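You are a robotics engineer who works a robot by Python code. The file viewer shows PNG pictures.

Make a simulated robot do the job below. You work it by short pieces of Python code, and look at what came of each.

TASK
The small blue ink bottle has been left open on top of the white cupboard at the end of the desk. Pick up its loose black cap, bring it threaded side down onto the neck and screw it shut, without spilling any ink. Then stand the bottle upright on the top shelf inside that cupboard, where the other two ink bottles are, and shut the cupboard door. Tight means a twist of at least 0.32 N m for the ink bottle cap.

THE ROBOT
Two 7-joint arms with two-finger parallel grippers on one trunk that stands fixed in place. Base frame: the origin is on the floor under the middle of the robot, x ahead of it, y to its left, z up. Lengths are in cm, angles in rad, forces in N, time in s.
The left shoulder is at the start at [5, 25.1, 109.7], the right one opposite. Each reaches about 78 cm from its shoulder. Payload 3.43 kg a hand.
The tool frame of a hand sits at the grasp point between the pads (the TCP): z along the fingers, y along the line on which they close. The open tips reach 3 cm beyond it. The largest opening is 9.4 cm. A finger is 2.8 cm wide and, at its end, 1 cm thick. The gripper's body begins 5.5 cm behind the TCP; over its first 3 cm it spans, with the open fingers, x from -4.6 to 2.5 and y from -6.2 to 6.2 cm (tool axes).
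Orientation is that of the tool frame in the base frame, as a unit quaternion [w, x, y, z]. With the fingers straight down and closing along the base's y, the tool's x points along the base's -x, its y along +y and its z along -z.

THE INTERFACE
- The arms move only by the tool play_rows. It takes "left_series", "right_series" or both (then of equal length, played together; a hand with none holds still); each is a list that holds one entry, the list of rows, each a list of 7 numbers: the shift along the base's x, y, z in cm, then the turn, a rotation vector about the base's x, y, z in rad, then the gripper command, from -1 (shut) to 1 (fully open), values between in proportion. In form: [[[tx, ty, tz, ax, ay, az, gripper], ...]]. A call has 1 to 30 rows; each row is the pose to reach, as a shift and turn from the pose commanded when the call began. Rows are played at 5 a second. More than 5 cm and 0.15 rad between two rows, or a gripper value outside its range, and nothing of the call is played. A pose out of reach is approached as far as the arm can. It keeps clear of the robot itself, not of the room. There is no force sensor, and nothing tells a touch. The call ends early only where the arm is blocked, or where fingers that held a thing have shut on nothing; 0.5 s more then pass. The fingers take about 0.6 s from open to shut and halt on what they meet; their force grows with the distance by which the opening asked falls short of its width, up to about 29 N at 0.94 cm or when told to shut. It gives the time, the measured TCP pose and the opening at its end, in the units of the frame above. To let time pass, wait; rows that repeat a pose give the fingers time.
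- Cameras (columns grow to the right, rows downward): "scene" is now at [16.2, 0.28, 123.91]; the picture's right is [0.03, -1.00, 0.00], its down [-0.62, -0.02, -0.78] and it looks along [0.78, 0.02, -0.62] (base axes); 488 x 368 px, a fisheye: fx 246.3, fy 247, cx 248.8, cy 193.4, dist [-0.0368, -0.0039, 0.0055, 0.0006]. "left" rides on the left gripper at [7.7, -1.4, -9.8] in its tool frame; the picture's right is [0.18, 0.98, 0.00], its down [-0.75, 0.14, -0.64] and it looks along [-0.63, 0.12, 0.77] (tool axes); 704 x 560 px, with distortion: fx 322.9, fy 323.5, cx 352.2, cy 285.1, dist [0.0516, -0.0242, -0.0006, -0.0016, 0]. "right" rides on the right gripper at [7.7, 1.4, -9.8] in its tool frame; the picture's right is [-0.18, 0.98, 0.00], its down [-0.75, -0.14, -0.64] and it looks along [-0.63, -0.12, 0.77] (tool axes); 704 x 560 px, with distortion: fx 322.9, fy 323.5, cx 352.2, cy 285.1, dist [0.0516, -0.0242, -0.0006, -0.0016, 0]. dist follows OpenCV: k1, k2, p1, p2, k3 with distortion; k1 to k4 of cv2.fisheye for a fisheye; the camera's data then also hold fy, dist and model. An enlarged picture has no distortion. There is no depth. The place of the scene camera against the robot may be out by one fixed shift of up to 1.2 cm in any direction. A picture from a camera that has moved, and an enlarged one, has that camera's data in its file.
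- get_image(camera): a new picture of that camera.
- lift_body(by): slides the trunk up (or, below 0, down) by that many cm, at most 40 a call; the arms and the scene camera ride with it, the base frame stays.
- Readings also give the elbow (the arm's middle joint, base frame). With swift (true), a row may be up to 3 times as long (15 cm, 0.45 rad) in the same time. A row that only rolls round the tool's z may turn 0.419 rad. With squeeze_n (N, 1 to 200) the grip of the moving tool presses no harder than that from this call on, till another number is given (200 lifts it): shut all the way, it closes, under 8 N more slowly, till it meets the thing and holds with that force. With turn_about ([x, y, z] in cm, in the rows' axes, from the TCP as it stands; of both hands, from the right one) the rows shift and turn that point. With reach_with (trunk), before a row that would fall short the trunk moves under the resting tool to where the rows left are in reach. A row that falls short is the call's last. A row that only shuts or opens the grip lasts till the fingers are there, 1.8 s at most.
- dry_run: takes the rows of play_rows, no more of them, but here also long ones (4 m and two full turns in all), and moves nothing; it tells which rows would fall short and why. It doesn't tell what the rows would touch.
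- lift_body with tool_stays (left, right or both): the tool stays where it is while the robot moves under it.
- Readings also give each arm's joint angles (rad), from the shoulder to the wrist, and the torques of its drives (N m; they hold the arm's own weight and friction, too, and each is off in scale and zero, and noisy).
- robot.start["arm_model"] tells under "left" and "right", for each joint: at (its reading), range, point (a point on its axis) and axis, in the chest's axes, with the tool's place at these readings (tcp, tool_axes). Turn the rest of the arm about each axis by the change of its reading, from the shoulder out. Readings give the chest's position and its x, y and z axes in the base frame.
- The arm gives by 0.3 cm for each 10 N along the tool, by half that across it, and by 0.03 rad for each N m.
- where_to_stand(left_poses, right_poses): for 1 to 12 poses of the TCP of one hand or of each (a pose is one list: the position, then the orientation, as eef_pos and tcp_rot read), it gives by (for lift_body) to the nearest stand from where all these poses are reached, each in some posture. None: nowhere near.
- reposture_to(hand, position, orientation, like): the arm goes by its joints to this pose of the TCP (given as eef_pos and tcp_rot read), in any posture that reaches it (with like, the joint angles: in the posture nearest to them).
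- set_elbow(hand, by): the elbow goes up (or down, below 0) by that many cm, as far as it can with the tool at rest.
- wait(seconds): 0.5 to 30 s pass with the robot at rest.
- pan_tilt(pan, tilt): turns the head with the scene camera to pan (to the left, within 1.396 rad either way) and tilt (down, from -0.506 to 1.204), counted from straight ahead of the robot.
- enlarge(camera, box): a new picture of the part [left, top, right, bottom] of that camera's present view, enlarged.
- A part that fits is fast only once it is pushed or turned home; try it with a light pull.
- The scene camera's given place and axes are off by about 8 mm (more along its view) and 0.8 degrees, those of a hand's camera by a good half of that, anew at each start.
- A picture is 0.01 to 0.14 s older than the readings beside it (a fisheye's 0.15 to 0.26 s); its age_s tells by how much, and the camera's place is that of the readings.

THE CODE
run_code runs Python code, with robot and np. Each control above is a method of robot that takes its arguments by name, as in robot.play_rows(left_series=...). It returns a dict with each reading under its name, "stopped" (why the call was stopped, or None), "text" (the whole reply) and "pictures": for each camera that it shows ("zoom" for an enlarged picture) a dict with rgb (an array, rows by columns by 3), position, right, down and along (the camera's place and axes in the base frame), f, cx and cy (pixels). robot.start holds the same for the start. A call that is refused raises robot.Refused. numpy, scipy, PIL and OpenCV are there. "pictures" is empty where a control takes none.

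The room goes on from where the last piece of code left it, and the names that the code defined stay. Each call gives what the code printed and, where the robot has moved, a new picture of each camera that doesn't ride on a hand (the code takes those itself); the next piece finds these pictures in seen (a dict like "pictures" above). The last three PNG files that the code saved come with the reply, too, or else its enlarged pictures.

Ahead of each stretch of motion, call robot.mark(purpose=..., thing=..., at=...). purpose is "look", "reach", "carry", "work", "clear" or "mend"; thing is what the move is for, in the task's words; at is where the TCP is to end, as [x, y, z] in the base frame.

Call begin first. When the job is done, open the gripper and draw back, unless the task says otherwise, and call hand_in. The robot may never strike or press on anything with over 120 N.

Request:
begin()

```text
The code runs in /workdir/runs/start0.
time: 0.0
left_eef_pos: [31.03, 44.19, 104.02]
left_tcp_rot: [0.0, -0.001, 1.0, 0.0]
left_finger_gap: 9.38
left_joint angles: [0.312, 1.943, -0.089, 2.007, 1.993, -1.628, 0.375]
left_joint torques: [5.8, 11.89, 6.0, -3.36, -0.09, -0.02, -0.01]
left_elbow: [3.82, 53.07, 120.49]
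right_eef_pos: [39.99, 5.33, 100.38]
right_tcp_rot: [0.0, 0.0, 1.0, -0.001]
right_finger_gap: 9.39
right_joint angles: [1.607, -0.045, -1.288, 1.398, -1.583, 1.855, -1.695]
right_joint torques: [10.64, 0.2, 6.0, 0.0, -0.11, 0.15, -0.08]
right_elbow: [34.71, -21.86, 111.39]
trunk travel left (down, up): [-31.2, 12.0]
chest position: [-0.04, -0.01, 109.64]
chest axes: [[1.0, 0.0, 0.0], [0.0, 1.0, 0.0], [0.0, 0.0, 1.0]]
head pan, tilt: [0.028, 0.672]
at 0 s; pictures: scene
```

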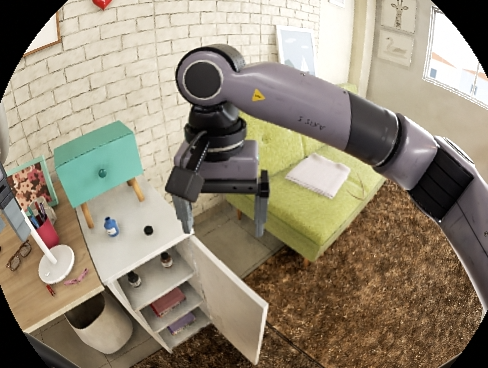

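```python
import numpy as np, cv2, json
from PIL import Image
print(robot.start.keys())
print(robot.start['arm_model'])
p=robot.start['pictures']['scene']; print({k:v for k,v in p.items() if k!='rgb'})
z=robot.enlarge(camera='scene',box=[60,170,290,368])
print({k:v for k,v in z['pictures']['zoom'].items() if k!='rgb'})
Image.fromarray(z['pictures']['zoom']['rgb']).save('z.png')
for c in ['left','right']:
    r=robot.get_image(camera=c); Image.fromarray(r['pictures'][c]['rgb']).save(c+'.png')
    print({k:v for k,v in r['pictures'][c].items() if k!='rgb'})
```

```text
dict_keys(['stopped', 'text', 'time', 'left_eef_pos', 'left_tcp_rot', 'left_finger_gap', 'left_joint angles', 'left_joint torques', 'left_elbow', 'right_eef_pos', 'right_tcp_rot', 'right_finger_gap', 'right_joint angles', 'right_joint torques', 'right_elbow', 'trunk travel left (down, up)', 'chest position', 'chest axes', 'head pan, tilt', 'pictures', 'arm_model'])
{'left': {'at': [0.31206, 1.94325, -0.08919, 2.00713, 1.99282, -1.62909, 0.37559], 'range': [[-1.15192, 2.96706], [-0.40143, 2.56563], [-2.56563, 2.56563], [0.03491, 2.51327], [-2.86234, 2.86234], [-2.00713, 2.00713], [-3.00197, 3.00197]], 'point': [[5.0, 18.67, 0.0], [5.0, 25.11, 0.0], [4.0, 33.43, 3.09], [3.62, 52.9, 10.76], [12.81, 51.26, 12.13], [31.01, 44.12, 13.29], [31.02, 44.13, 7.79]], 'axis': [[0.0, -1.0, 0.0], [0.9517, 0.0, 0.3071], [0.1117, -0.9315, -0.3463], [0.2002, 0.3624, -0.9103], [-0.9294, 0.3643, -0.0594], [-0.3649, -0.9311, -0.0009], [-0.0014, -0.0005, 1.0]], 'slides': [False, False, False, False, False, False, False], 'tcp': [31.04, 44.13, -5.71], 'tool_axes': [[-1.0, -0.0021, -0.0014], [-0.0021, 1.0, 0.0005], [0.0014, 0.0005, -1.0]]}, 'right': {'at': [1.60675, -0.04625, -1.28718, 1.39853, -1.58371, 1.85459, -1.69384], 'range':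 [[-1.15192, 2.96706], [-0.40143, 2.56563], [-2.56563, 2.56563], [0.03491, 2.51327], [-2.86234, 2.86234], [-2.00713, 2.00713], [-3.00197, 3.00197]], 'point': [[5.0, -18.67, 0.0], [5.0, -25.11, 0.0], [13.91, -24.7, 0.32], [34.6, -21.82, 1.62], [37.67, -13.28, 4.18], [39.97, 5.38, 9.66], [39.97, 5.38, 4.16]], 'axis': [[0.0, -1.0, 0.0], [0.0359, 0.0, -0.9994], [0.9983, 0.0462, 0.0358], [-0.0215, -0.2795, 0.9599], [0.1176, 0.9527, 0.2801], [-0.9925, 0.1225, -0.0001], [0.0001, 0.0001, -1.0]], 'slides': [False, False, False, False, False, False, False], 'tcp': [39.97, 5.38, -9.34], 'tool_axes': [[-1.0, -0.0003, -0.0001], [-0.0003, 1.0, 0.0001], [0.0001, 0.0001, -1.0]]}}
{'position': array([ 16.2 ,   0.28, 123.91]), 'right': array([ 0.0277, -0.9996,  0.    ]), 'down': array([-0.6225, -0.0173, -0.7824]), 'along': array([ 0.7821,  0.0217, -0.6228]), 'f': 246.3, 'cx': 248.8, 'cy': 193.4, 'fy': 247.0, 'dist': array([-0.0368, -0.0039,  0.0055,  0.0006]), 'model': 'fisheye', 'age_s': 0.189}
{'position': array([ 16.2 ,   0.28, 123.91]), 'right': array([ 0.0277, -0.9996,  0.    ]), 'down': array([-0.6225, -0.0173, -0.7824]), 'along': array([ 0.7821,  0.0217, -0.6228]), 'f': 304.6, 'cx': 423.5, 'cy': 67.3, 'age_s': 0.189}
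{'position': array([ 23.39,  42.73, 113.63]), 'right': array([-0.1865,  0.9824,  0.0013]), 'down': array([0.7517, 0.1419, 0.644 ]), 'along': array([ 0.6325,  0.1212, -0.7651]), 'f': 322.9, 'cx': 352.2, 'cy': 285.1, 'fy': 323.5, 'dist': array([ 0.0516, -0.0242, -0.0006, -0.0016,  0.    ]), 'model': 'radial', 'age_s': 0.121}
{'position': array([ 32.3 ,   6.93, 110.03]), 'right': array([1.841e-01, 9.829e-01, 4.000e-04]), 'down': array([ 0.7525, -0.1412,  0.6433]), 'along': array([ 0.6323, -0.1183, -0.7656]), 'f': 322.9, 'cx': 352.2, 'cy': 285.1, 'fy': 323.5, 'dist': array([ 0.0516, -0.0242, -0.0006, -0.0016,  0.    ]), 'model': 'radial', 'age_s': 0.102}
at 0 s; pictures: z.png, left.png, right.png
```

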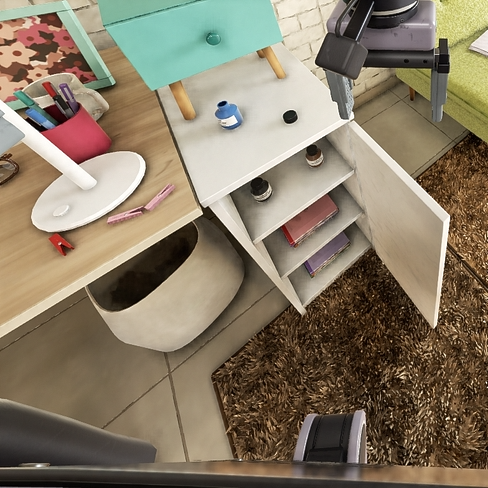

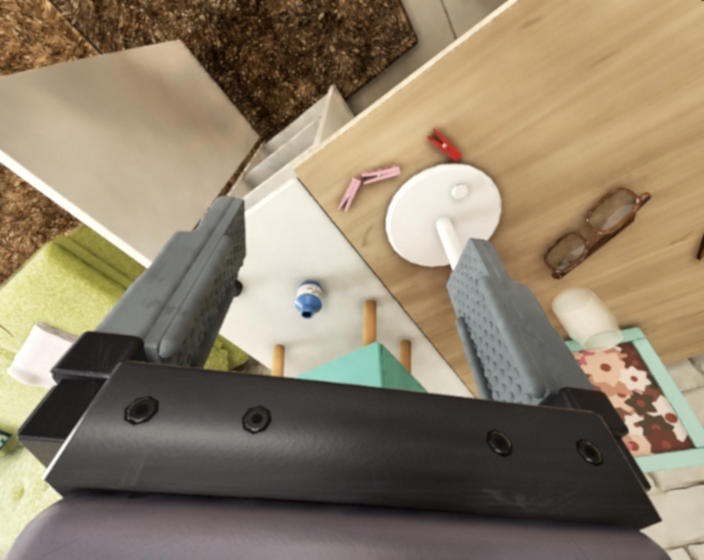

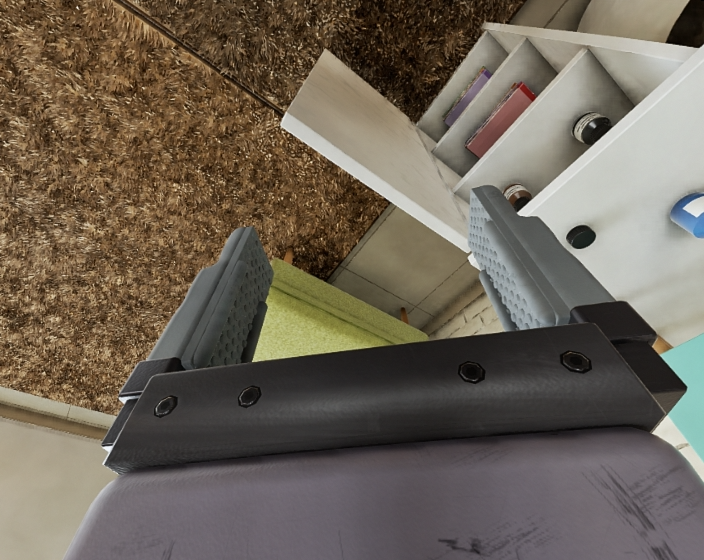

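```python
from scipy.spatial.transform import Rotation as R
P={}
def ray(p,u,v):
    fy=p.get('fy',p['f'])
    K=np.array([[p['f'],0,p['cx']],[0,fy,p['cy']],[0,0,1.]])
    pt=np.array([[[u,v]]],float)
    m=p.get('model')
    if m=='fisheye': x,y=cv2.fisheye.undistortPoints(pt,K,np.array(p['dist']))[0,0]
    elif m: x,y=cv2.undistortPoints(pt,K,np.array(p['dist']))[0,0]
    else: x,y=(u-p['cx'])/p['f'],(v-p['cy'])/fy
    d=x*np.array(p['right'])+y*np.array(p['down'])+np.array(p['along'])
    return np.array(p['position'],float),d/np.linalg.norm(d)
def proj(p,X):
    X=np.atleast_2d(X)-p['position']
    c=np.stack([X@p['right'],X@p['down'],X@p['along']],1)
    fy=p.get('fy',p['f']); K=np.array([[p['f'],0,p['cx']],[0,fy,p['cy']],[0,0,1.]])
    m=p.get('model')
    if m=='fisheye': o=cv2.fisheye.projectPoints(c[:,None,:],np.zeros(3),np.zeros(3),K,np.array(p['dist']))[0]
    else: o=cv2.projectPoints(c,np.zeros(3),np.zeros(3),K,np.array(p['dist']) if m else None)[0]
    return o[:,0,:]
def tri(*obs):
    A=np.zeros((3,3));b=np.zeros(3);rs=[ray(*o) for o in obs]
    for o,d in rs:
        M=np.eye(3)-np.outer(d,d);A+=M;b+=M@o
    X=np.linalg.solve(A,b)
    return X.round(2),[round(float(np.linalg.norm(np.cross(X-o,d))),2) for o,d in rs]
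def onz(p,u,v,z):
    o,d=ray(p,u,v);return (o+d*(z-o[2])/d[2]).round(2)
def zoom(name,cam,box,save=True,scale=None):
    p=robot.enlarge(camera=cam,box=[int(b) for b in box])['pictures']['zoom'];P[name]=p
    if save: Image.fromarray(p['rgb']).save(name+'.png')
    return p
def snap(name,cam,save=True):
    p=robot.get_image(camera=cam)['pictures'][cam];P[name]=p
    if save: Image.fromarray(p['rgb']).save(name+'.png')
    return p
snap('L0','left',False);snap('R0','right',False);snap('S0','scene',False)
P['Z0']=z['pictures']['zoom']
zoom('s1','scene',[90,195,170,265]);zoom('l1','left',[210,230,350,350]);zoom('r1','right',[544,150,704,280])
for k in ['s1','l1','r1']: print(P[k]['rgb'].shape,P[k]['f'])
```

```text
(488, 488, 3) 1040.9
(563, 704, 3) 1521.2
(563, 704, 3) 1425.7
at 0 s; pictures: s1.png, l1.png, r1.png
```

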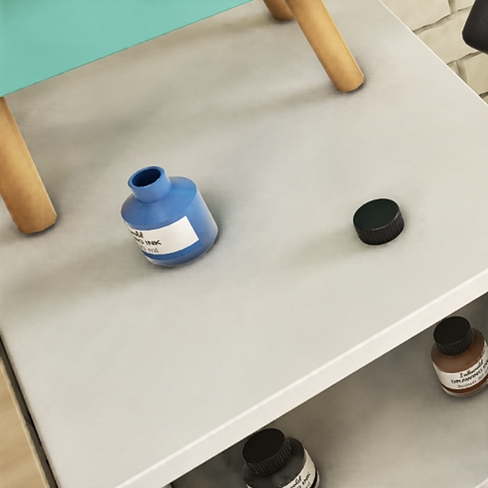

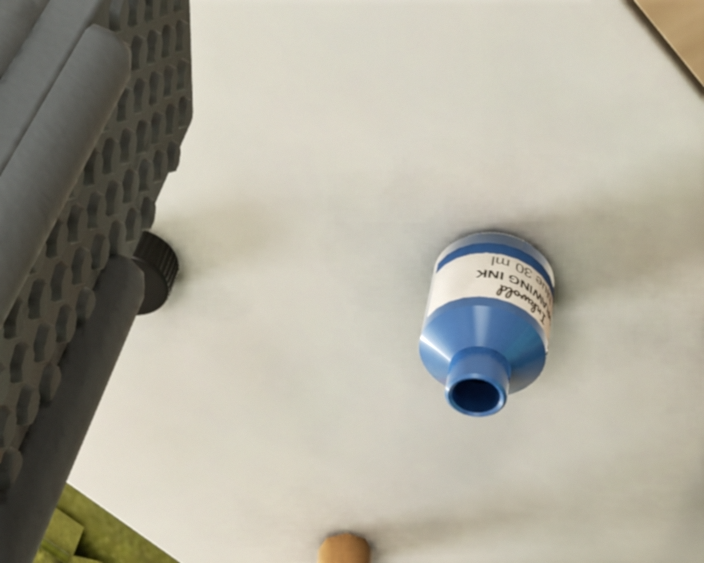

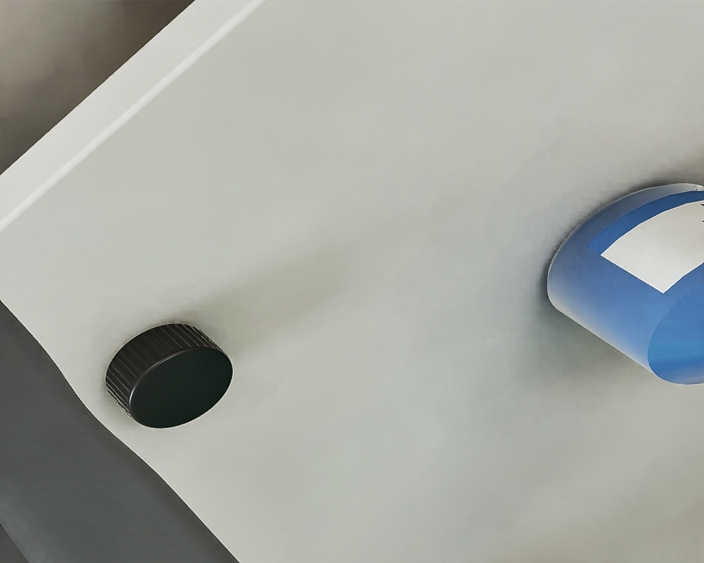

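```python
print('cap top',tri((P['s1'],376,214),(P['r1'],181,387)))
print('neck top',tri((P['s1'],146.5,177),(P['l1'],476,395)))
print('corner front-left top',tri((P['Z0'],201,204),(P['L0'],297,180)))
zoom('s2','scene',[95,220,225,360]);zoom('r2','right',[400,10,704,280]);zoom('l2','left',[180,60,400,240])
```

```text
cap top (array([51.9 , 24.62, 84.53]), [0.05, 0.05])
neck top (array([58.99, 42.59, 79.2 ]), [0.19, 0.19])
corner front-left top (array([41.09, 38.93, 73.26]), [0.18, 0.18])
at 0 s; pictures: s2.png, r2.png, l2.png
```

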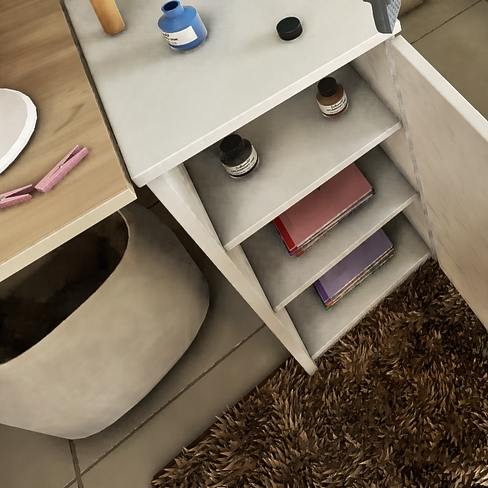

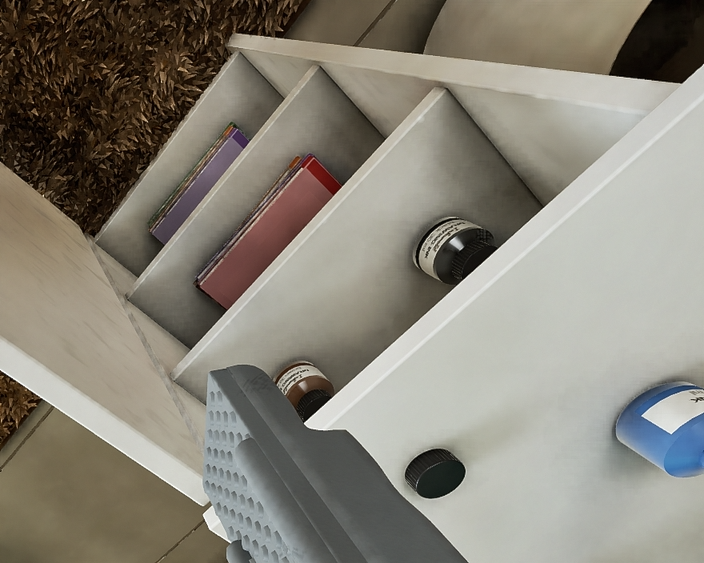

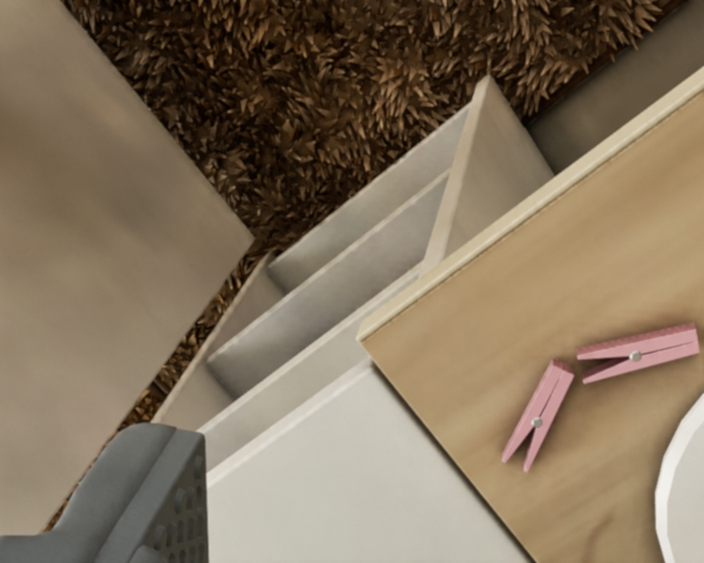

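```python
print('desk corner',tri((P['s2'],130,190),(P['l2'],360,340)))
print('side bottom front',tri((P['s2'],314,373),(P['l2'],489,76),(P['r2'],235,34)))
print('door top far corner',tri((P['Z0'],446,216),(P['R0'],284,121)))
print('door bottom far corner',tri((P['Z0'],435,328),(P['R0'],326,49),(P['L0'],181,40)))
print('shelf2 right front',tri((P['s2'],416,194),(P['l2'],209,361),(P['r2'],129,298)))
print('shelf3 right front',tri((P['s2'],430,255),(P['l2'],269,268),(P['r2'],97,243)))
print('bottle base',tri((P['s1'],181,238),(P['l1'],494,275)))
print('leg L',tri((P['s1'],37,222),(P['L0'],370,305)))
print('leg R',tri((P['s1'],349,83),(P['l1'],345,548)))
for zt in (73,74):
  print(zt,'cap',onz(P['s1'],376,214,zt+1.3),onz(P['r1'],181,387,zt+1.3),onz(P['l1'],135,285,zt+1.3))
  print('front edge',onz(P['s2'],133,178,zt),onz(P['s2'],380,33,zt),onz(P['r2'],305,424,zt),onz(P['r2'],700,95,zt),onz(P['l2'],372,368,zt),onz(P['l2'],210,485,zt))
  print('left edge',onz(P['s2'],133,178,zt),onz(P['s2'],64,0,zt),onz(P['l2'],530,560,zt))
  print('door',onz(P['Z0'],446,216,zt-2),onz(P['R0'],284,121,zt-2),onz(P['Z0'],352,122,zt-2),onz(P['R0'],468,246,zt-2),onz(P['L0'],0,157,zt-2),onz(P['L0'],147,263,zt-2))
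for zs in (44,46,48,50):
  print(zs,'shelf',onz(P['s2'],226,246,zs),onz(P['s2'],400,121,zs),onz(P['r2'],445,90,zs),onz(P['r2'],175,380,zs),onz(P['l2'],208,437,zs),onz(P['l2'],410,279,zs))
zoom('s3','scene',[0,100,200,300]); zoom('l3','left',[200,200,560,420]); zoom('s4','scene',[135,217,162,244])
```

```text
desk corner (array([39.87, 38.41, 73.67]), [0.32, 0.32])
side bottom front (array([42.23, 40.59, -1.35]), [0.83, 0.43, 0.46])
door top far corner (array([40.09, -2.23, 73.04]), [0.67, 0.67])
door bottom far corner (array([39.72, -2.12, -0.06]), [0.74, 0.57, 0.28])
shelf2 right front (array([62.27, 21.14, 28.23]), [0.49, 0.22, 0.35])
shelf3 right front (array([62.31, 21.2 ,  3.07]), [0.32, 0.09, 0.4])
bottle base (array([58.8 , 42.59, 73.74]), [0.34, 0.34])
leg L (array([60.44, 52.92, 73.52]), [0.06, 0.06])
leg R (array([74.55, 38.15, 73.58]), [0.14, 0.14])
73 cap [61.11 30.88 74.3 ] [59.83 31.8  74.3 ] [60.59 30.55 74.3 ]
front edge [41.73 39.41 73.  ] [61.2  19.53 73.  ] [55.21 23.68 73.  ] [41.55 38.83 73.  ] [40.85 38.93 73.  ] [47.4  32.41 73.  ]
left edge [41.73 39.41 73.  ] [65.88 63.61 73.  ] [48.57 46.78 73.  ]
door [41.49 -2.91 71.  ] [40.12 -2.11 71.  ] [62.21 17.83 71.  ] [60.44 18.48 71.  ] [46.16  1.88 71.  ] [60.2  16.35 71.  ]
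74 cap [60.21 30.26 75.3 ] [59.06 31.1  75.3 ] [59.64 30.86 75.3 ]
front edge [41.23 38.64 74.  ] [60.32 19.15 74.  ] [54.59 23.23 74.  ] [41.3  37.97 74.  ] [40.42 39.02 74.  ] [46.81 32.67 74.  ]
left edge [41.23 38.64 74.  ] [64.9  62.37 74.  ] [47.95 46.68 74.  ]
door [41.01 -2.85 72.  ] [39.92 -1.88 72.  ] [61.34 17.5  72.  ] [59.72 18.18 72.  ] [45.62  2.84 72.  ] [59.34 16.97 72.  ]
44 shelf [46.94 42.74 44.  ] [67.33 22.44 44.  ] [44.7  43.75 44.  ] [65.52 23.05 44.  ] [60.64 24.99 44.  ] [46.86 38.18 44.  ]
46 shelf [46.17 41.68 46.  ] [66.05 21.88 46.  ] [44.33 42.64 46.  ] [64.52 22.57 46.  ] [59.57 25.49 46.  ] [46.19 38.31 46.  ]
48 shelf [45.4  40.62 48.  ] [64.77 21.33 48.  ] [43.95 41.52 48.  ] [63.51 22.08 48.  ] [58.5 26.  48. ] [45.51 38.44 48.  ]
50 shelf [44.63 39.56 50.  ] [63.49 20.77 50.  ] [43.58 40.41 50.  ] [62.5  21.59 50.  ] [57.43 26.51 50.  ] [44.84 38.57 50.  ]
at 0 s; pictures: s3.png, l3.png, s4.png
```

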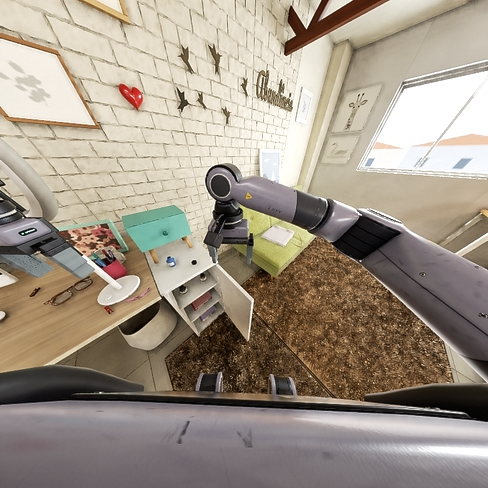

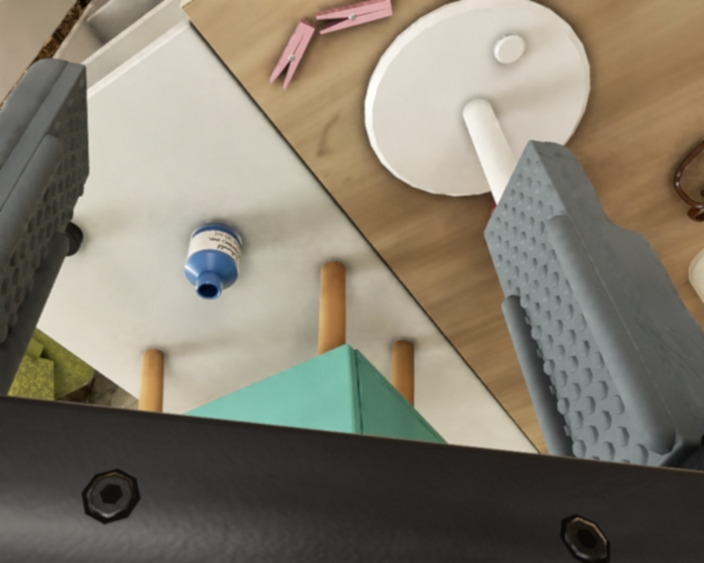

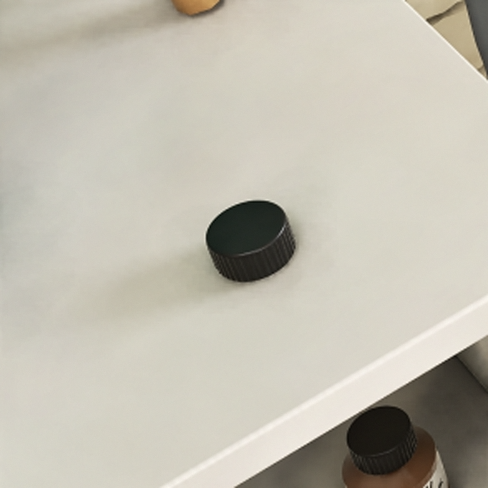

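```python
zoom('g0','scene',[150,90,300,250],False)
zoom('t0','scene',[45,110,160,235],False)
robot.mark(purpose='look',thing='ink bottle and cupboard',at=[31.0,44.2,104.0])
r=robot.pan_tilt(pan=0.70,tilt=0.75)
print(r['text'])
zoom('s5','scene',[160,100,300,240])
Image.fromarray(P['g0']['rgb']).save('g0.png');Image.fromarray(P['t0']['rgb']).save('t0.png')
```

```text
time: 1.4
left_eef_pos: [31.02, 44.19, 104.02]
left_tcp_rot: [0.0, -0.001, 1.0, 0.0]
left_finger_gap: 9.38
left_joint angles: [0.312, 1.943, -0.089, 2.007, 1.993, -1.628, 0.375]
left_joint torques: [5.61, 11.75, 5.89, -3.47, -0.1, -0.01, -0.01]
left_elbow: [3.82, 53.07, 120.49]
right_eef_pos: [39.99, 5.33, 100.38]
right_tcp_rot: [0.0, 0.0, 1.0, -0.001]
right_finger_gap: 9.39
right_joint angles: [1.607, -0.047, -1.288, 1.398, -1.583, 1.855, -1.695]
right_joint torques: [10.73, 0.45, 6.03, -0.19, -0.11, 0.18, -0.08]
right_elbow: [34.71, -21.86, 111.39]
trunk travel left (down, up): [-31.2, 12.0]
chest position: [-0.04, -0.01, 109.64]
chest axes: [[1.0, 0.0, 0.0], [0.0, 1.0, 0.0], [0.0, 0.0, 1.0]]
head pan, tilt: [0.7, 0.749]
at 1 s; pictures: scene, s5.png, g0.png, t0.png
```

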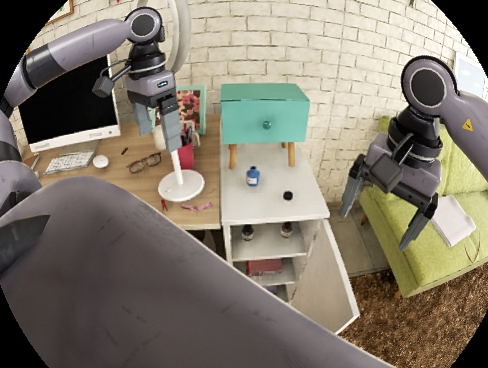

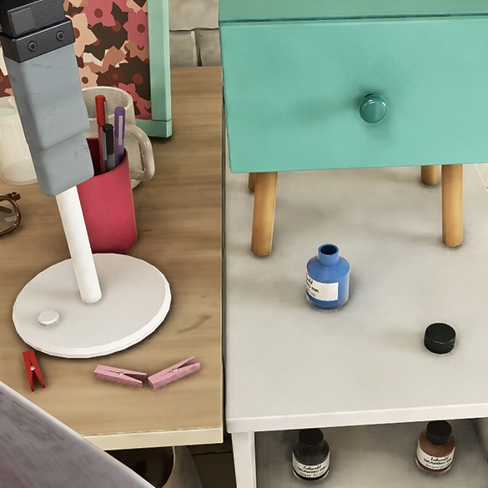

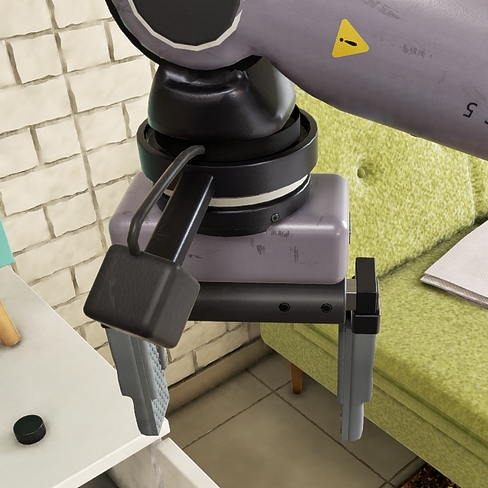

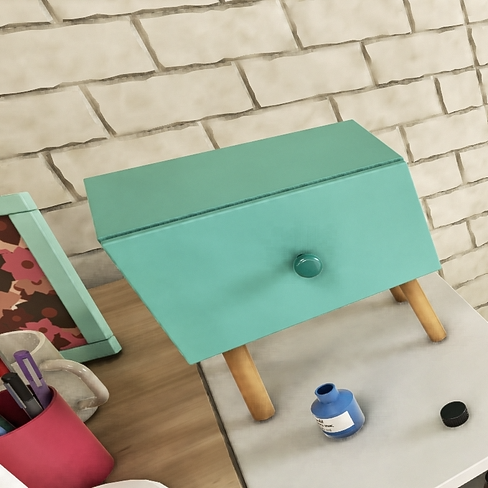

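```python
P['S1']=seen['scene'];print({k:v for k,v in P['S1'].items() if k!='rgb'})
zoom('s6','scene',[80,0,240,210]);zoom('s7','scene',[215,160,340,280]);zoom('g1','scene',[330,100,470,260])
```

```text
{'position': array([ 13.45,   6.4 , 123.13]), 'right': array([ 0.6439, -0.7651,  0.    ]), 'down': array([-0.521 , -0.4385, -0.7323]), 'along': array([ 0.5603,  0.4716, -0.6809]), 'f': 246.3, 'cx': 248.8, 'cy': 193.4, 'fy': 247.0, 'dist': array([-0.0368, -0.0039,  0.0055,  0.0006]), 'model': 'fisheye', 'age_s': 0.177}
at 1 s; pictures: s6.png, s7.png, g1.png
```

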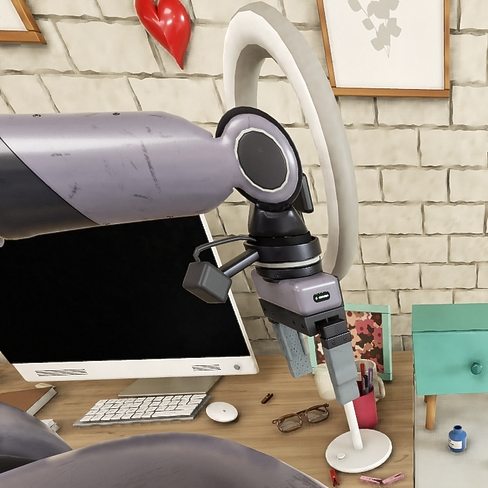

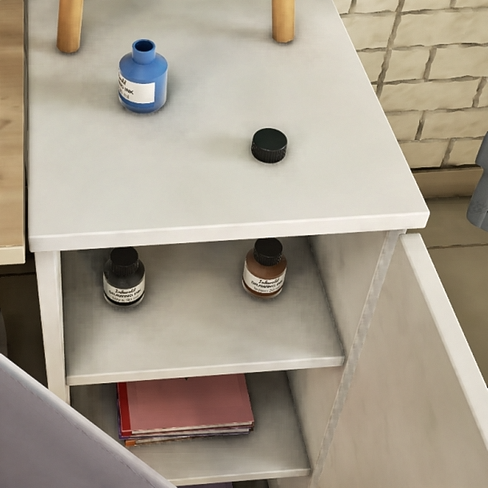

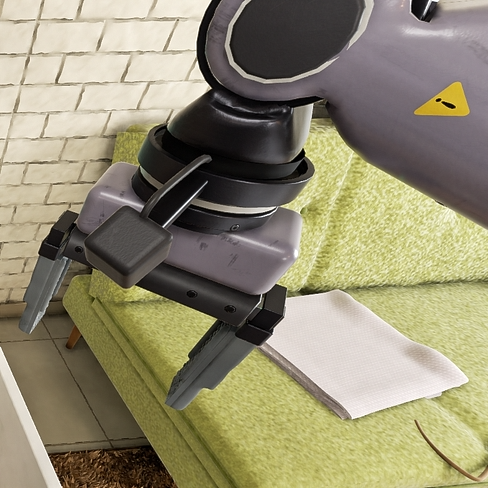

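```python
s2=np.sqrt(.5)
N=np.array([s2,s2,0]);T=np.array([-s2,s2,0]);Z=np.array([0,0,1.])
C=np.stack([N,T,Z],1)
ab=lambda X:(np.array(X)@C).round(2)
xy=lambda a,b,z:C@np.array([a,b,z],float)
def t2(n,*o):
    X,e=tri(*[(P[k],u,v) for k,u,v in o]);print(n,X,ab(X),e);return X
t2('neck',('s7',144,45),('s1',146.5,177),('l1',476,395))
t2('teal front top left',('t0',100,240),('l3',347,345),('s5',219,21))
t2('lamp stem base',('s5',91,296),('l3',478,112),('Z0',89,183))
t2('top right corner',('s7',428,210),('r2',204,515),('L0',196,247))
zt=73.6
for n,u,v,zz in [('FL',28,237,zt),('FR',428,210,zt),('BR',334,0,zt),('cap',269,139,zt+1.3),('doorin',401,237,zt-2),('doorout',419,234,zt-2),('doorout2',488,393,zt-2)]:
    print(n,ab(onz(P['s7'],u,v,zz)))
def ona(p,u,v,a):
    o,d=ray(p,u,v);return ab(o+d*(a-o@N)/(d@N))
print('top edge lower',ona(P['s7'],230,222,56.4),ona(P['s7'],230,239,56.4))
for a in (57,58,59):
    print(a,'shelf front',ona(P['s7'],66,376,a),ona(P['s7'],343,356,a),ona(P['r2'],445,90,a),ona(P['r2'],175,380,a),ona(P['l2'],208,437,a),ona(P['l2'],410,279,a))
for zs in (51,52,53):
    print(zs,'bottles top',ab(onz(P['s7'],124,256,zs+5.8)),ab(onz(P['s7'],268,247,zs+5.8)),ab(onz(P['s2'],231,143,zs+5.8)),ab(onz(P['s2'],327,85,zs+5.8)))
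for a in (77,78,79):
    print(a,'teal',ona(P['s5'],231,172,a),ona(P['t0'],190,364,a),ona(P['t0'],441,268,a),ona(P['t0'],403,160,a),ona(P['s5'],373,109,a-2),ona(P['t0'],308,266,a-2))
for n,u,v in [('ring top',257,2),('ring right',360,220),('ring left',224,70),('ring bottom',335,285)]:
    for a in (62,70,78): print(n,ona(P['s6'],u,v,a))
for n,k,u,v in [('peg',"s5",200,365),('lampbase right','s5',171,300)]: print(n,ab(onz(P[k],u,v,74.5)))
```

```text
neck [58.84 42.61 79.34] [ 71.74 -11.48  79.34] [0.15, 0.23, 0.19]
teal front top left [49.92 47.83 99.15] [69.12 -1.48 99.15] [3.75, 6.64, 2.94]
lamp stem base [42.9  58.85 75.24] [71.95 11.28 75.24] [0.08, 0.49, 0.49]
top right corner [64.87 19.93 66.25] [ 59.96 -31.78  66.25] [3.7, 1.0, 4.69]
FL [56.87 -1.33 73.6 ]
FR [ 56.95 -31.62  73.6 ]
BR [ 85.16 -31.75  73.6 ]
cap [ 64.41 -20.77  74.9 ]
doorin [ 56.14 -29.69  71.6 ]
doorout [ 56.31 -31.17  71.6 ]
doorout2 [ 42.59 -31.19  71.6 ]
top edge lower [ 56.4  -16.25  74.34] [ 56.4  -16.41  72.4 ]
57 shelf front [57.   -3.22 54.36] [ 57.   -28.36  54.21] [57.   -3.42 54.53] [ 57.   -28.08  54.66] [ 57.   -15.22  61.89] [57.   -1.5  60.31]
58 shelf front [58.   -3.18 52.76] [ 58.  -28.9  52.6] [58.   -2.93 52.63] [ 58.   -28.42  52.77] [ 58.   -18.04  56.84] [58.   -2.98 55.11]
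59 shelf front [59.   -3.14 51.16] [ 59.   -29.45  51.  ] [59.   -2.43 50.73] [ 59.   -28.77  50.88] [ 59.   -20.86  51.79] [59.   -4.46 49.9 ]
51 bottles top [68.18 -9.33 56.8 ] [ 68.09 -23.45  56.8 ] [68.22 -9.7  56.8 ] [ 68.   -23.86  56.8 ]
52 bottles top [67.37 -9.27 57.8 ] [ 67.28 -23.17  57.8 ] [67.38 -9.72 57.8 ] [ 67.16 -23.67  57.8 ]
53 bottles top [66.55 -9.21 58.8 ] [ 66.47 -22.9   58.8 ] [66.54 -9.74 58.8 ] [ 66.32 -23.48  58.8 ]
77 teal [77.   -2.76 84.87] [77.   -3.08 85.07] [ 77.   -28.29  84.87] [ 77.   -28.19  98.67] [ 75.   -15.33  91.61] [ 75.   -15.71  91.77]
78 teal [78.   -2.73 84.26] [78.   -2.96 84.47] [ 78.   -28.55  84.28] [ 78.   -28.45  98.28] [ 76.  -15.5  91.1] [ 76.   -15.78  91.26]
79 teal [79.   -2.69 83.65] [79.   -2.83 83.88] [ 79.   -28.81  83.68] [ 79.   -28.71  97.9 ] [ 77.   -15.67  90.58] [ 77.   -15.85  90.76]
ring top [ 62.     7.44 132.82]
ring top [ 70.     9.51 134.44]
ring top [ 78.    11.58 136.05]
ring right [ 62.     1.65 117.81]
ring right [ 70.     2.76 116.92]
ring right [ 78.     3.87 116.04]
ring left [ 62.    11.85 129.05]
ring left [ 70.    14.66 130.04]
ring left [ 78.    17.46 131.03]
ring bottom [ 62.     6.16 110.98]
ring bottom [ 70.     8.02 108.95]
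ring bottom [ 78.     9.88 106.93]
peg [62.51  0.81 74.5 ]
lampbase right [71.5   3.75 74.5 ]
at 1 s; pictures: none, as the robot has not moved
```

```python
def rot(q): return R.from_quat([q[1],q[2],q[3],q[0]])
def quat(Rm):
    q=Rm.as_quat();return [float(q[3]),float(q[0]),float(q[1]),float(q[2])]
st=robot.start
def pose(r,h): return np.array(r[h+'_eef_pos'],float),rot(r[h+'_tcp_rot'])
for h,k,pts in [('left','L0',[(468,239,4.7),(447,286,4.7),(456,320,4.7),(497,290,4.7),(244,199,-4.7),(245,258,-4.7),(228,198,-4.7),(207,240,-4.7)]),('right','R0',[(471,187,4.7),(468,245,4.7),(481,190,4.7),(253,227,-4.7),(273,270,-4.7)])]:
    p0,R0=pose(st,h)
    for u,v,yy in pts:
        o,d=ray(P[k],u,v);o=R0.inv().apply(o-p0);d=R0.inv().apply(d);print(h,(o+d*(yy-o[1])/d[1]).round(2))
d=np.linalg.norm(np.array([58.8,42.6,77.5])-P['l1']['position']);print('body dia',(551-419)/P['l1']['f']*d,'neck',(507-445)/P['l1']['f']*(d-1.3))
d=np.linalg.norm(np.array([60.2,30.8,74.5])-P['s4']['position']);print('cap dia',np.hypot(287-206,243-212)/P['s4']['f']*d,'h',29/P['s4']['f']*d/np.cos(np.arcsin(49.4/d)))
zoom('f1','left',[400,200,600,420]);zoom('f2','scene',[125,85,195,160]);zoom('b1','left',[280,270,340,330])
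```

```text
left [1.36 4.7  2.06]
left [-1.1   4.7   1.88]
left [-1.3   4.7  -0.11]
left [ 1.47  4.7  -1.32]
left [ 1.   -4.7   2.92]
left [-1.88 -4.7   2.76]
left [ 2.01 -4.7   0.88]
left [ 1.72 -4.7  -1.33]
right [2.5  4.7  0.85]
right [0.18 4.7  0.82]
right [ 2.85  4.7  -0.17]
right [ 0.59 -4.7   4.5 ]
right [-2.22 -4.7   4.63]
body dia 4.3898024862251965 neck 2.0088924394160395
cap dia 3.4711622987471435 h 1.5789955529813182
at 1 s; pictures: f1.png, f2.png, b1.png
```

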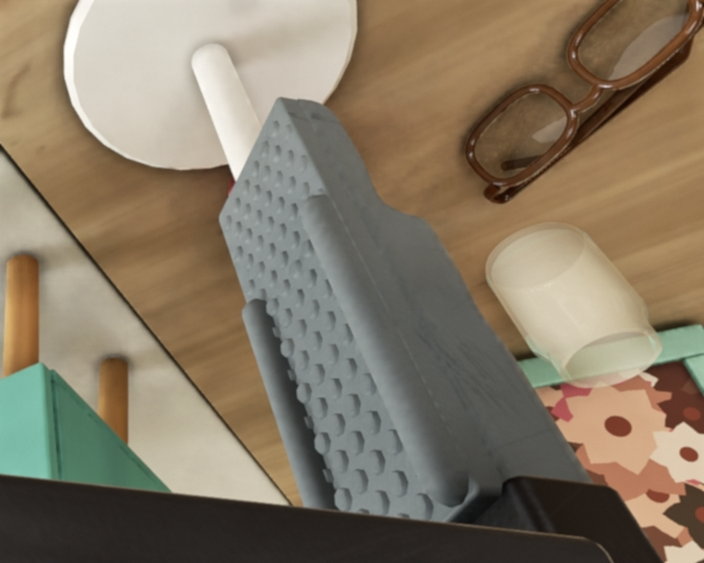

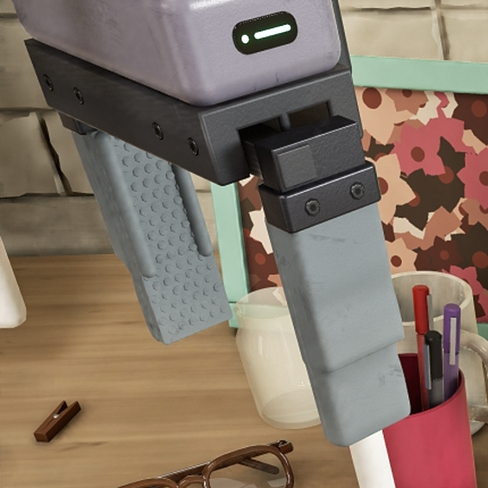

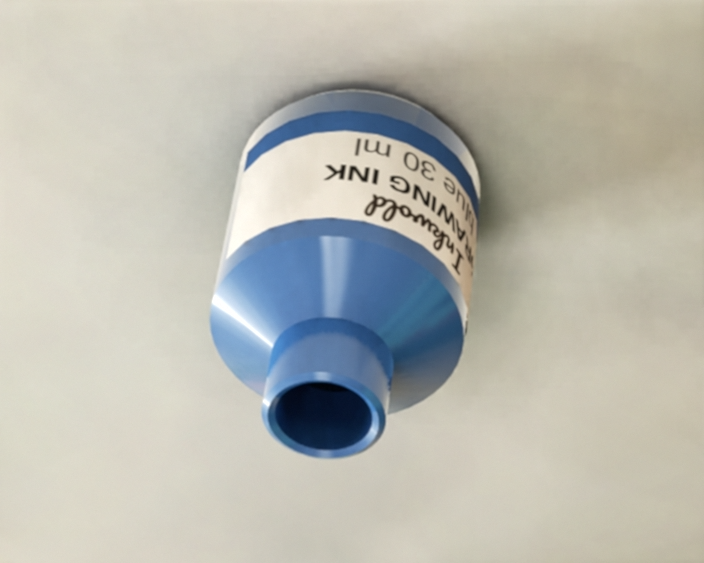

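```python
from scipy.optimize import least_squares
AM=robot.start['arm_model']
def fk(h,q,cz=109.64):
    m=AM[h];Rm=np.eye(3);t=np.zeros(3);pts=[];axs=[]
    for i in range(7):
        p=np.array(m['point'][i]);a=np.array(m['axis'][i]);a/=np.linalg.norm(a)
        pts.append(Rm@p+t);axs.append(Rm@a)
        Ri=cv2.Rodrigues(a*(q[i]-m['at'][i]))[0]
        t=Rm@(p-Ri@p)+t;Rm=Rm@Ri
    off=np.array([-0.04,-0.01,cz])
    return Rm@np.array(m['tcp'])+t+off,Rm@np.array(m['tool_axes']).T,np.array(pts)+off,np.array(axs)
def ik(h,p,Rt,q0,cz=109.64,w=0.05):
    lo,hi=np.array(AM[h]['range']).T;Rt=Rt.as_matrix();q0=np.clip(q0,lo+.021,hi-.021)
    def f(q):
        a,b,_,_=fk(h,q,cz);return np.r_[a-p,20*R.from_matrix(b@Rt.T).as_rotvec(),w*(q-q0)]
    s=least_squares(f,q0,bounds=(lo+.02,hi-.02),max_nfev=60)
    return s.x,np.linalg.norm(s.fun[:6])
def ori(yaw,pitch,camtop=False):
    y,p=np.radians([yaw,pitch])
    z=np.array([np.cos(y)*np.cos(p),np.sin(y)*np.cos(p),-np.sin(p)]);yy=np.array([-np.sin(y),np.cos(y),0])
    if camtop: yy=-yy
    return R.from_matrix(np.stack([np.cross(yy,z),yy,z],1))
o1,d1=ray(P['s4'],206,243);o1,d2=ray(P['s4'],287,212);print('cap',np.linalg.norm(d1-d2)*np.linalg.norm(np.array([60.2,30.8,75])-o1))
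qL=np.array(st['left_joint angles']);qR=np.array(st['right_joint angles'])
np.set_printoptions(precision=2,suppress=True,linewidth=160)
def ps(p,Rm): return [float(x) for x in p]+quat(Rm)
for nm,p,Rm in [('cap90',xy(64.4,-20.8,77),ori(0,90)),('neck90',xy(71.7,-11.5,82),ori(0,90)),('cap60',xy(64.4,-20.8,77),ori(10,60)),('cap45',xy(63,-20,77),ori(20,45)),('bot45',xy(71,-11.5,77),ori(20,45)),('shelf45',xy(63,-16,56),ori(20,45)),('shelf45',xy(63,-16,56),ori(45,45)),('shelf35',xy(63,-16,56),ori(30,35)),('shelf25top',xy(63,-16,56),ori(30,25,True))]:
    print(nm,robot.where_to_stand(left_poses=[ps(p,Rm)])['text'])
```

```text
cap 2.8373648238941604
cap90 by: -10.0
neck90 by: None
cap60 by: -10.0
cap45 by: 0.0
bot45 by: 0.0
shelf45 by: -20.0
shelf45 by: -20.0
shelf35 by: -20.0
shelf25top by: -20.0
at 1 s; pictures: scene
```

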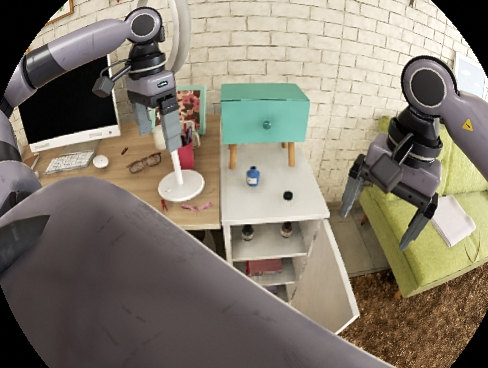

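```python
cz=109.64-13
keys=[('cap',xy(62.8,-20.2,76.6),ori(20,30,True)),('neck',xy(70,-11,81.5),ori(30,30,True)),('bot',xy(70.3,-10.6,77.1),ori(5,15,True)),('screw',np.array([43,10,83.]),ori(-45,15,True)),('pre',xy(48,-16,58),ori(35,15,True)),('shelf',xy(64,-16.2,56),ori(40,15,True))]
for nm,q0 in [('A',[0.3,1,-0.1,1.7,1.0,-1,2.6]),('A-',[0.3,1,-0.1,1.7,1.0,-1,-2.6]),('A2',[0.3,1,-0.1,1.7,2.7,-1,-2.0]),('A3',[0.3,1,-0.1,1.7,2.7,-1,2.0]),('B',[0.3,1,-0.1,1.7,-1,1,0])]:
    q=np.array(q0)
    for k,p,Rm in keys:
        q,e=ik('left',p,Rm,q,cz);print(nm,k,q,round(e,2),'elbow',fk('left',q,cz)[2][3])
print(proj(P['s5'],np.array([[42.9,58.85,75.2],[42.9,58.85,86]])))
```

```text
A cap [ 0.49 -0.38  0.35  1.8  -0.42 -1.07  2.98] 0.81 elbow [19.73 14.65 72.92]
A neck [ 0.66 -0.24  0.51  1.81 -0.45 -1.19  2.98] 0.0 elbow [24.21 18.83 74.73]
A bot [ 0.38 -0.02  0.55  1.77  0.43 -0.94  2.54] 0.0 elbow [17.66 25.49 69.65]
A screw [ 0.09 -0.12 -0.03  2.34  0.68 -1.36  2.6 ] 0.0 elbow [ 9.74 21.53 67.41]
A pre [-0.18 -0.38 -0.04  1.58  1.42  0.64  1.48] 0.0 elbow [ 2.09 13.94 69.13]
A shelf [ 0.28 -0.16  0.15  1.1   1.53  0.62  1.57] 0.0 elbow [14.92 20.73 68.86]
A- cap [ 0.57  0.52 -0.52  1.79 -0.06 -1.33 -2.26] 0.0 elbow [20.65 38.93 75.37]
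A- neck [ 0.58  0.7  -0.33  1.81  0.07 -1.39 -2.3 ] 0.0 elbow [19.25 43.66 78.17]
A- bot [ 0.24  0.91 -0.26  1.77  0.16 -0.58 -2.33] 0.0 elbow [11.25 48.24 78.89]
A- screw [ 0.49  0.85 -0.73  2.34  0.54 -0.68 -2.66] 0.0 elbow [15.97 46.63 79.16]
A- pre [ 0.25  0.37 -1.02  1.58 -0.91 -1.51 -1.42] 0.0 elbow [12.92 34.28 69.39]
A- shelf [ 0.48  0.38 -0.9   1.1  -0.78 -1.17 -1.3 ] 0.0 elbow [19.24 34.56 72.22]
A2 cap [ 0.77  0.72 -0.86  1.79  0.08 -1.33 -1.98] 0.0 elbow [22.23 43.6  80.84]
A2 neck [ 0.79  0.94 -0.72  1.81  0.24 -1.35 -2.01] 0.0 elbow [19.16 48.41 84.59]
A2 bot [ 0.45  1.13 -0.65  1.77 -0.04 -0.56 -1.86] 0.0 elbow [12.34 51.51 84.88]
A2 screw [ 0.78  0.99 -1.06  2.34  0.34 -0.58 -2.31] 0.0 elbow [18.1  49.08 84.71]
A2 pre [ 0.39  0.44 -1.23  1.58 -0.76 -1.62 -1.32] 0.0 elbow [16.25 35.95 71.25]
A2 shelf [ 0.58  0.43 -1.12  1.1  -0.63 -1.25 -1.21] 0.0 elbow [21.01 35.97 73.96]
A3 cap [ 0.43  0.07 -0.08  1.79  2.84  1.25  0.39] 0.0 elbow [19.11 27.16 70.46]
A3 neck [0.54 0.06 0.23 1.81 2.84 1.32 0.17] 0.0 elbow [21.95 27.4  72.23]
A3 bot [ 1.42  1.25 -1.88  1.77  2.84  0.63  1.95] 0.01 elbow [15.83 52.79 94.36]
A3 screw [ 1.72  0.98 -2.11  2.34  2.84  0.57  1.82] 0.0 elbow [22.82 48.94 98.3 ]
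A3 pre [ 0.83  0.45 -1.83  1.58  2.84  1.83  2.18] 0.0 elbow [25.07 36.36 77.7 ]
A3 shelf [ 0.84  0.48 -1.63  1.1   2.84  1.36  2.16] 0.0 elbow [25.25 37.07 78.34]
B cap [ 1.35  0.86 -1.64  1.79 -2.84  1.25  1.61] 0.0 elbow [25.35 46.38 92.  ]
B neck [ 1.44  1.1  -1.59  1.81 -2.72  1.22  1.51] 0.0 elbow [20.13 50.71 94.56]
B bot [ 0.19  0.69 -0.04  1.77 -2.84  0.63  0.43] 0.0 elbow [11.26 44.06 74.49]
B screw [ 0.32  0.68 -0.52  2.34 -2.49  0.8   0.22] 0.0 elbow [14.12 43.14 74.71]
B pre [-0.18 -0.38 -0.04  1.58 -1.73 -0.64 -1.67] 0.0 elbow [ 2.09 13.94 69.13]
B shelf [ 0.28 -0.16  0.15  1.1  -1.61 -0.62 -1.57] 0.0 elbow [14.92 20.73 68.86]
[[ 90.26 295.69]
 [ 65.58 199.28]]
at 1 s; pictures: none, as the robot has not moved
```

```python
from scipy.spatial.transform import Slerp, RotationSpline
from scipy.interpolate import CubicSpline, PchipInterpolator
robot.mark(purpose='reach',thing='black cap',at=[58.0,30.0,76.6])
last=robot.lift_body(by=-13);print(last['text'])
cmd={h:[*pose(last,h),1.0] for h in('left','right')}
G=lambda gap: gap/4.7-1
def path(h,wps,n=None,ds=3.0,da=0.12,start=None):
    w=[start or cmd[h]]+[list(x) for x in wps]
    Ps=np.array([x[0] for x in w],float);Rs=R.concatenate([x[1] for x in w]);gs=[x[2] for x in w]
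    L=[max(np.linalg.norm(Ps[i+1]-Ps[i])/ds,(Rs[i+1]*Rs[i].inv()).magnitude()/da,0.3) for i in range(len(w)-1)]
    s=np.r_[0,np.cumsum(L)]
    if n is None: n=int(np.ceil(s[-1]))+1
    v=np.ones(n)
    if n>2: v[0]=v[-1]=0.5
    u=np.clip(np.cumsum(v)/v.sum()*s[-1],0,s[-1])
    pp=PchipInterpolator(s,Ps@C)(u)@C.T;rr=Slerp(s,Rs)(u);gg=np.interp(u,s,gs)
    return [[pp[i],rr[i],float(gg[i])] for i in range(n)]
def rows(h,tr):
    p0,R0,_=cmd[h];out=[];prev=np.zeros(3)
    for p,Rm,g in tr:
        rv=(Rm*R0.inv()).as_rotvec();a=np.linalg.norm(rv)
        if a>1e-6:
            alt=rv*(a-2*np.pi)/a
            if np.linalg.norm(alt-prev)<np.linalg.norm(rv-prev): rv=alt
        prev=rv;out.append([float(x) for x in (*(p-p0),*rv,g)])
    return [out]
def dry(**k):
    r=robot.dry_run(**{h+'_series':rows(h,t) for h,t in k.items()});print(r['text']);return r
def show(r,hs=('left','right')):
    for h in hs:
        p,Rm=pose(r,h);print(h,p,'ab',ab(p),'err',p-cmd[h][0],np.degrees((Rm*cmd[h][1].inv()).as_rotvec()),'gap',r[h+'_finger_gap'],'\n  q',r[h+'_joint angles'],'tq',r[h+'_joint torques'],'elb',r[h+'_elbow'])
    print('t',r['time'],'chest',r['chest position'],'stopped',r['stopped'])
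def play(left=None,right=None,**kw):
    global last
    k={h:t for h,t in(('left',left),('right',right)) if t}
    last=robot.play_rows(**{h+'_series':rows(h,t) for h,t in k.items()},**kw)
    for h,t in k.items(): cmd[h]=list(t[-1])
    show(last,k.keys())
    if last['stopped']: print(last['text'])
    return last
def sim(h,tr):
    q=np.array(last[h+'_joint angles']);cz=last['chest position'][2]
    for p,Rm,g in tr:
        q,e=ik(h,p,Rm,q,cz);pts=fk(h,q,cz)[2]
        print(q,round(e,2),'tcp',p,'wr',pts[5],'el',pts[3],'cam',p+Rm.apply([9,0,-11]))
Rcap=ori(20,32,True)
pre=np.array([56.0,29.3,83.5])
Rmid=Slerp([0,1],R.concatenate([cmd['left'][1],Rcap]))(0.4)
tr=path('left',[(np.array([39,34,90.]),Rmid,G(8)),(pre,Rcap,G(5.5))],da=0.13)
print(len(tr));sim('left',tr);dry(left=tr)
snap('L1','left');zoom('l4','left',[150,240,330,390]);
```

```text
time: 3.6
left_eef_pos: [31.11, 44.07, 90.98]
left_tcp_rot: [-0.001, -0.001, 1.0, 0.0]
left_finger_gap: 9.38
left_joint angles: [0.307, 1.946, -0.084, 2.004, 1.997, -1.63, 0.374]
left_joint torques: [6.21, 11.34, 5.57, -3.0, -0.16, 0.07, 0.01]
left_elbow: [3.6, 53.0, 107.37]
right_eef_pos: [39.99, 5.34, 87.47]
right_tcp_rot: [0.0, 0.0, 1.0, -0.001]
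right_finger_gap: 9.39
right_joint angles: [1.613, -0.045, -1.29, 1.396, -1.578, 1.852, -1.695]
right_joint torques: [10.24, -0.17, 5.66, -0.07, -0.21, 0.07, -0.13]
right_elbow: [34.64, -21.71, 98.66]
trunk travel left (down, up): [-18.2, 25.0]
chest position: [-0.07, -0.0, 96.56]
chest axes: [[1.0, 0.0, 0.0], [0.0, 1.0, 0.0], [0.0, 0.0, 1.0]]
head pan, tilt: [0.7, 0.749]
23
[ 0.21  1.97 -0.    2.01  2.   -1.61  0.35] 0.0 tcp [31.49 43.35 90.98] wr [ 31.61  42.76 109.97] el [  4.46  52.47 108.42] cam [ 22.57  43.49 102.04]
[ 0.07  2.04  0.11  2.04  1.99 -1.57  0.3 ] 0.0 tcp [32.29 41.98 90.94] wr [ 32.49  40.19 109.86] el [  5.93  51.51 110.41] cam [ 23.53  42.42 102.13]
[-0.03  2.11  0.2   2.06  1.99 -1.53  0.25] 0.0 tcp [33.14 40.69 90.88] wr [ 33.28  37.7  109.64] el [  7.46  50.38 112.19] cam [ 24.57  41.41 102.19]
[-0.12  2.18  0.27  2.07  1.97 -1.5   0.2 ] 0.0 tcp [34.03 39.47 90.78] wr [ 33.97  35.32 109.33] el [  9.02  49.16 113.72] cam [ 25.68  40.44 102.25]
[-0.2   2.25  0.32  2.08  1.95 -1.47  0.15] 0.0 tcp [34.95 38.33 90.67] wr [ 34.57  33.05 108.92] el [ 10.55  47.89 114.99] cam [ 26.85  39.5  102.29]
[-0.26  2.31  0.37  2.09  1.92 -1.44  0.1 ] 0.0 tcp [35.89 37.24 90.53] wr [ 35.05  30.91 108.43] el [ 12.02  46.58 116.03] cam [ 28.06  38.58 102.32]
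[-0.31  2.37  0.42  2.1   1.89 -1.42  0.05] 0.0 tcp [36.84 36.21 90.38] wr [ 35.43  28.9  107.87] el [ 13.4   45.26 116.86] cam [ 29.3   37.67 102.34]
[-0.36  2.43  0.45  2.1   1.85 -1.4  -0.  ] 0.0 tcp [37.79 35.22 90.22] wr [ 35.7   27.04 107.24] el [ 14.68  43.96 117.53] cam [ 30.55  36.77 102.36]
[-0.4   2.48  0.48  2.11  1.81 -1.39 -0.05] 0.0 tcp [38.72 34.28 90.05] wr [ 35.85  25.33 106.57] el [ 15.85  42.7  118.05] cam [ 31.8   35.86 102.36]
[-0.43  2.53  0.5   2.11  1.77 -1.37 -0.1 ] 0.0 tcp [39.66 33.38 89.86] wr [ 35.92  23.8  105.84] el [ 16.9   41.49 118.43] cam [ 33.05  34.96 102.35]
[-0.48  2.55  0.55  2.11  1.7  -1.38 -0.15] 0.0 tcp [40.67 32.58 89.62] wr [ 35.99  22.49 105.02] el [ 18.09  40.95 118.16] cam [ 34.37  34.1  102.27]
[-0.54  2.55  0.6   2.12  1.61 -1.41 -0.21] 0.0 tcp [41.74 31.87 89.31] wr [ 36.08  21.42 104.14] el [ 19.35  40.87 117.39] cam [ 35.75  33.29 102.12]
[-0.6   2.55  0.65  2.12  1.52 -1.43 -0.27] 0.0 tcp [42.88 31.25 88.96] wr [ 36.19  20.6  103.19] el [ 20.52  40.81 116.59] cam [ 37.18  32.53 101.92]
[-0.65  2.55  0.68  2.11  1.43 -1.44 -0.34] 0.0 tcp [44.08 30.72 88.55] wr [ 36.34  20.01 102.2 ] el [ 21.55  40.77 115.77] cam [ 38.66  31.81 101.64]
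[-0.7   2.55  0.7   2.11  1.34 -1.44 -0.42] 0.0 tcp [45.33 30.28 88.1 ] wr [ 36.54  19.66 101.17] el [ 22.45  40.74 114.99] cam [ 40.16  31.14 101.31]
[-0.74  2.55  0.71  2.1   1.25 -1.42 -0.51] 0.0 tcp [46.63 29.91 87.6 ] wr [ 36.8   19.55 100.13] el [ 23.19  40.73 114.26] cam [ 41.7   30.52 100.91]
[-0.78  2.55  0.71  2.1   1.16 -1.4  -0.59] 0.0 tcp [47.98 29.62 87.06] wr [37.14 19.66 99.07] el [ 23.8   40.73 113.61] cam [ 43.25  29.95 100.46]
[-0.8   2.55  0.69  2.08  1.08 -1.36 -0.68] 0.0 tcp [49.37 29.41 86.48] wr [37.57 19.99 98.01] el [ 24.28  40.75 113.05] cam [44.8  29.42 99.94]
[-0.83  2.55  0.67  2.07  0.99 -1.3  -0.77] 0.0 tcp [50.8  29.27 85.87] wr [38.09 20.52 96.97] el [ 24.66  40.78 112.56] cam [46.36 28.95 99.37]
[-0.85  2.55  0.64  2.04  0.91 -1.23 -0.86] 0.0 tcp [52.25 29.2  85.23] wr [38.73 21.25 95.95] el [ 24.98  40.81 112.13] cam [47.91 28.53 98.74]
[-0.86  2.55  0.61  2.01  0.83 -1.15 -0.94] 0.0 tcp [53.74 29.19 84.56] wr [39.49 22.15 94.96] el [ 25.25  40.86 111.73] cam [49.45 28.17 98.07]
[-0.88  2.55  0.58  1.98  0.75 -1.06 -1.02] 0.0 tcp [55.24 29.25 83.86] wr [40.37 23.2  94.02] el [ 25.51  40.9  111.33] cam [50.96 27.87 97.34]
[-0.89  2.55  0.56  1.96  0.71 -1.02 -1.06] 0.0 tcp [56.  29.3 83.5] wr [40.86 23.78 93.56] el [ 25.64  40.94 111.11] cam [51.72 27.74 96.96]
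every row is in reach
at 4 s; pictures: scene, L1.png, l4.png
```

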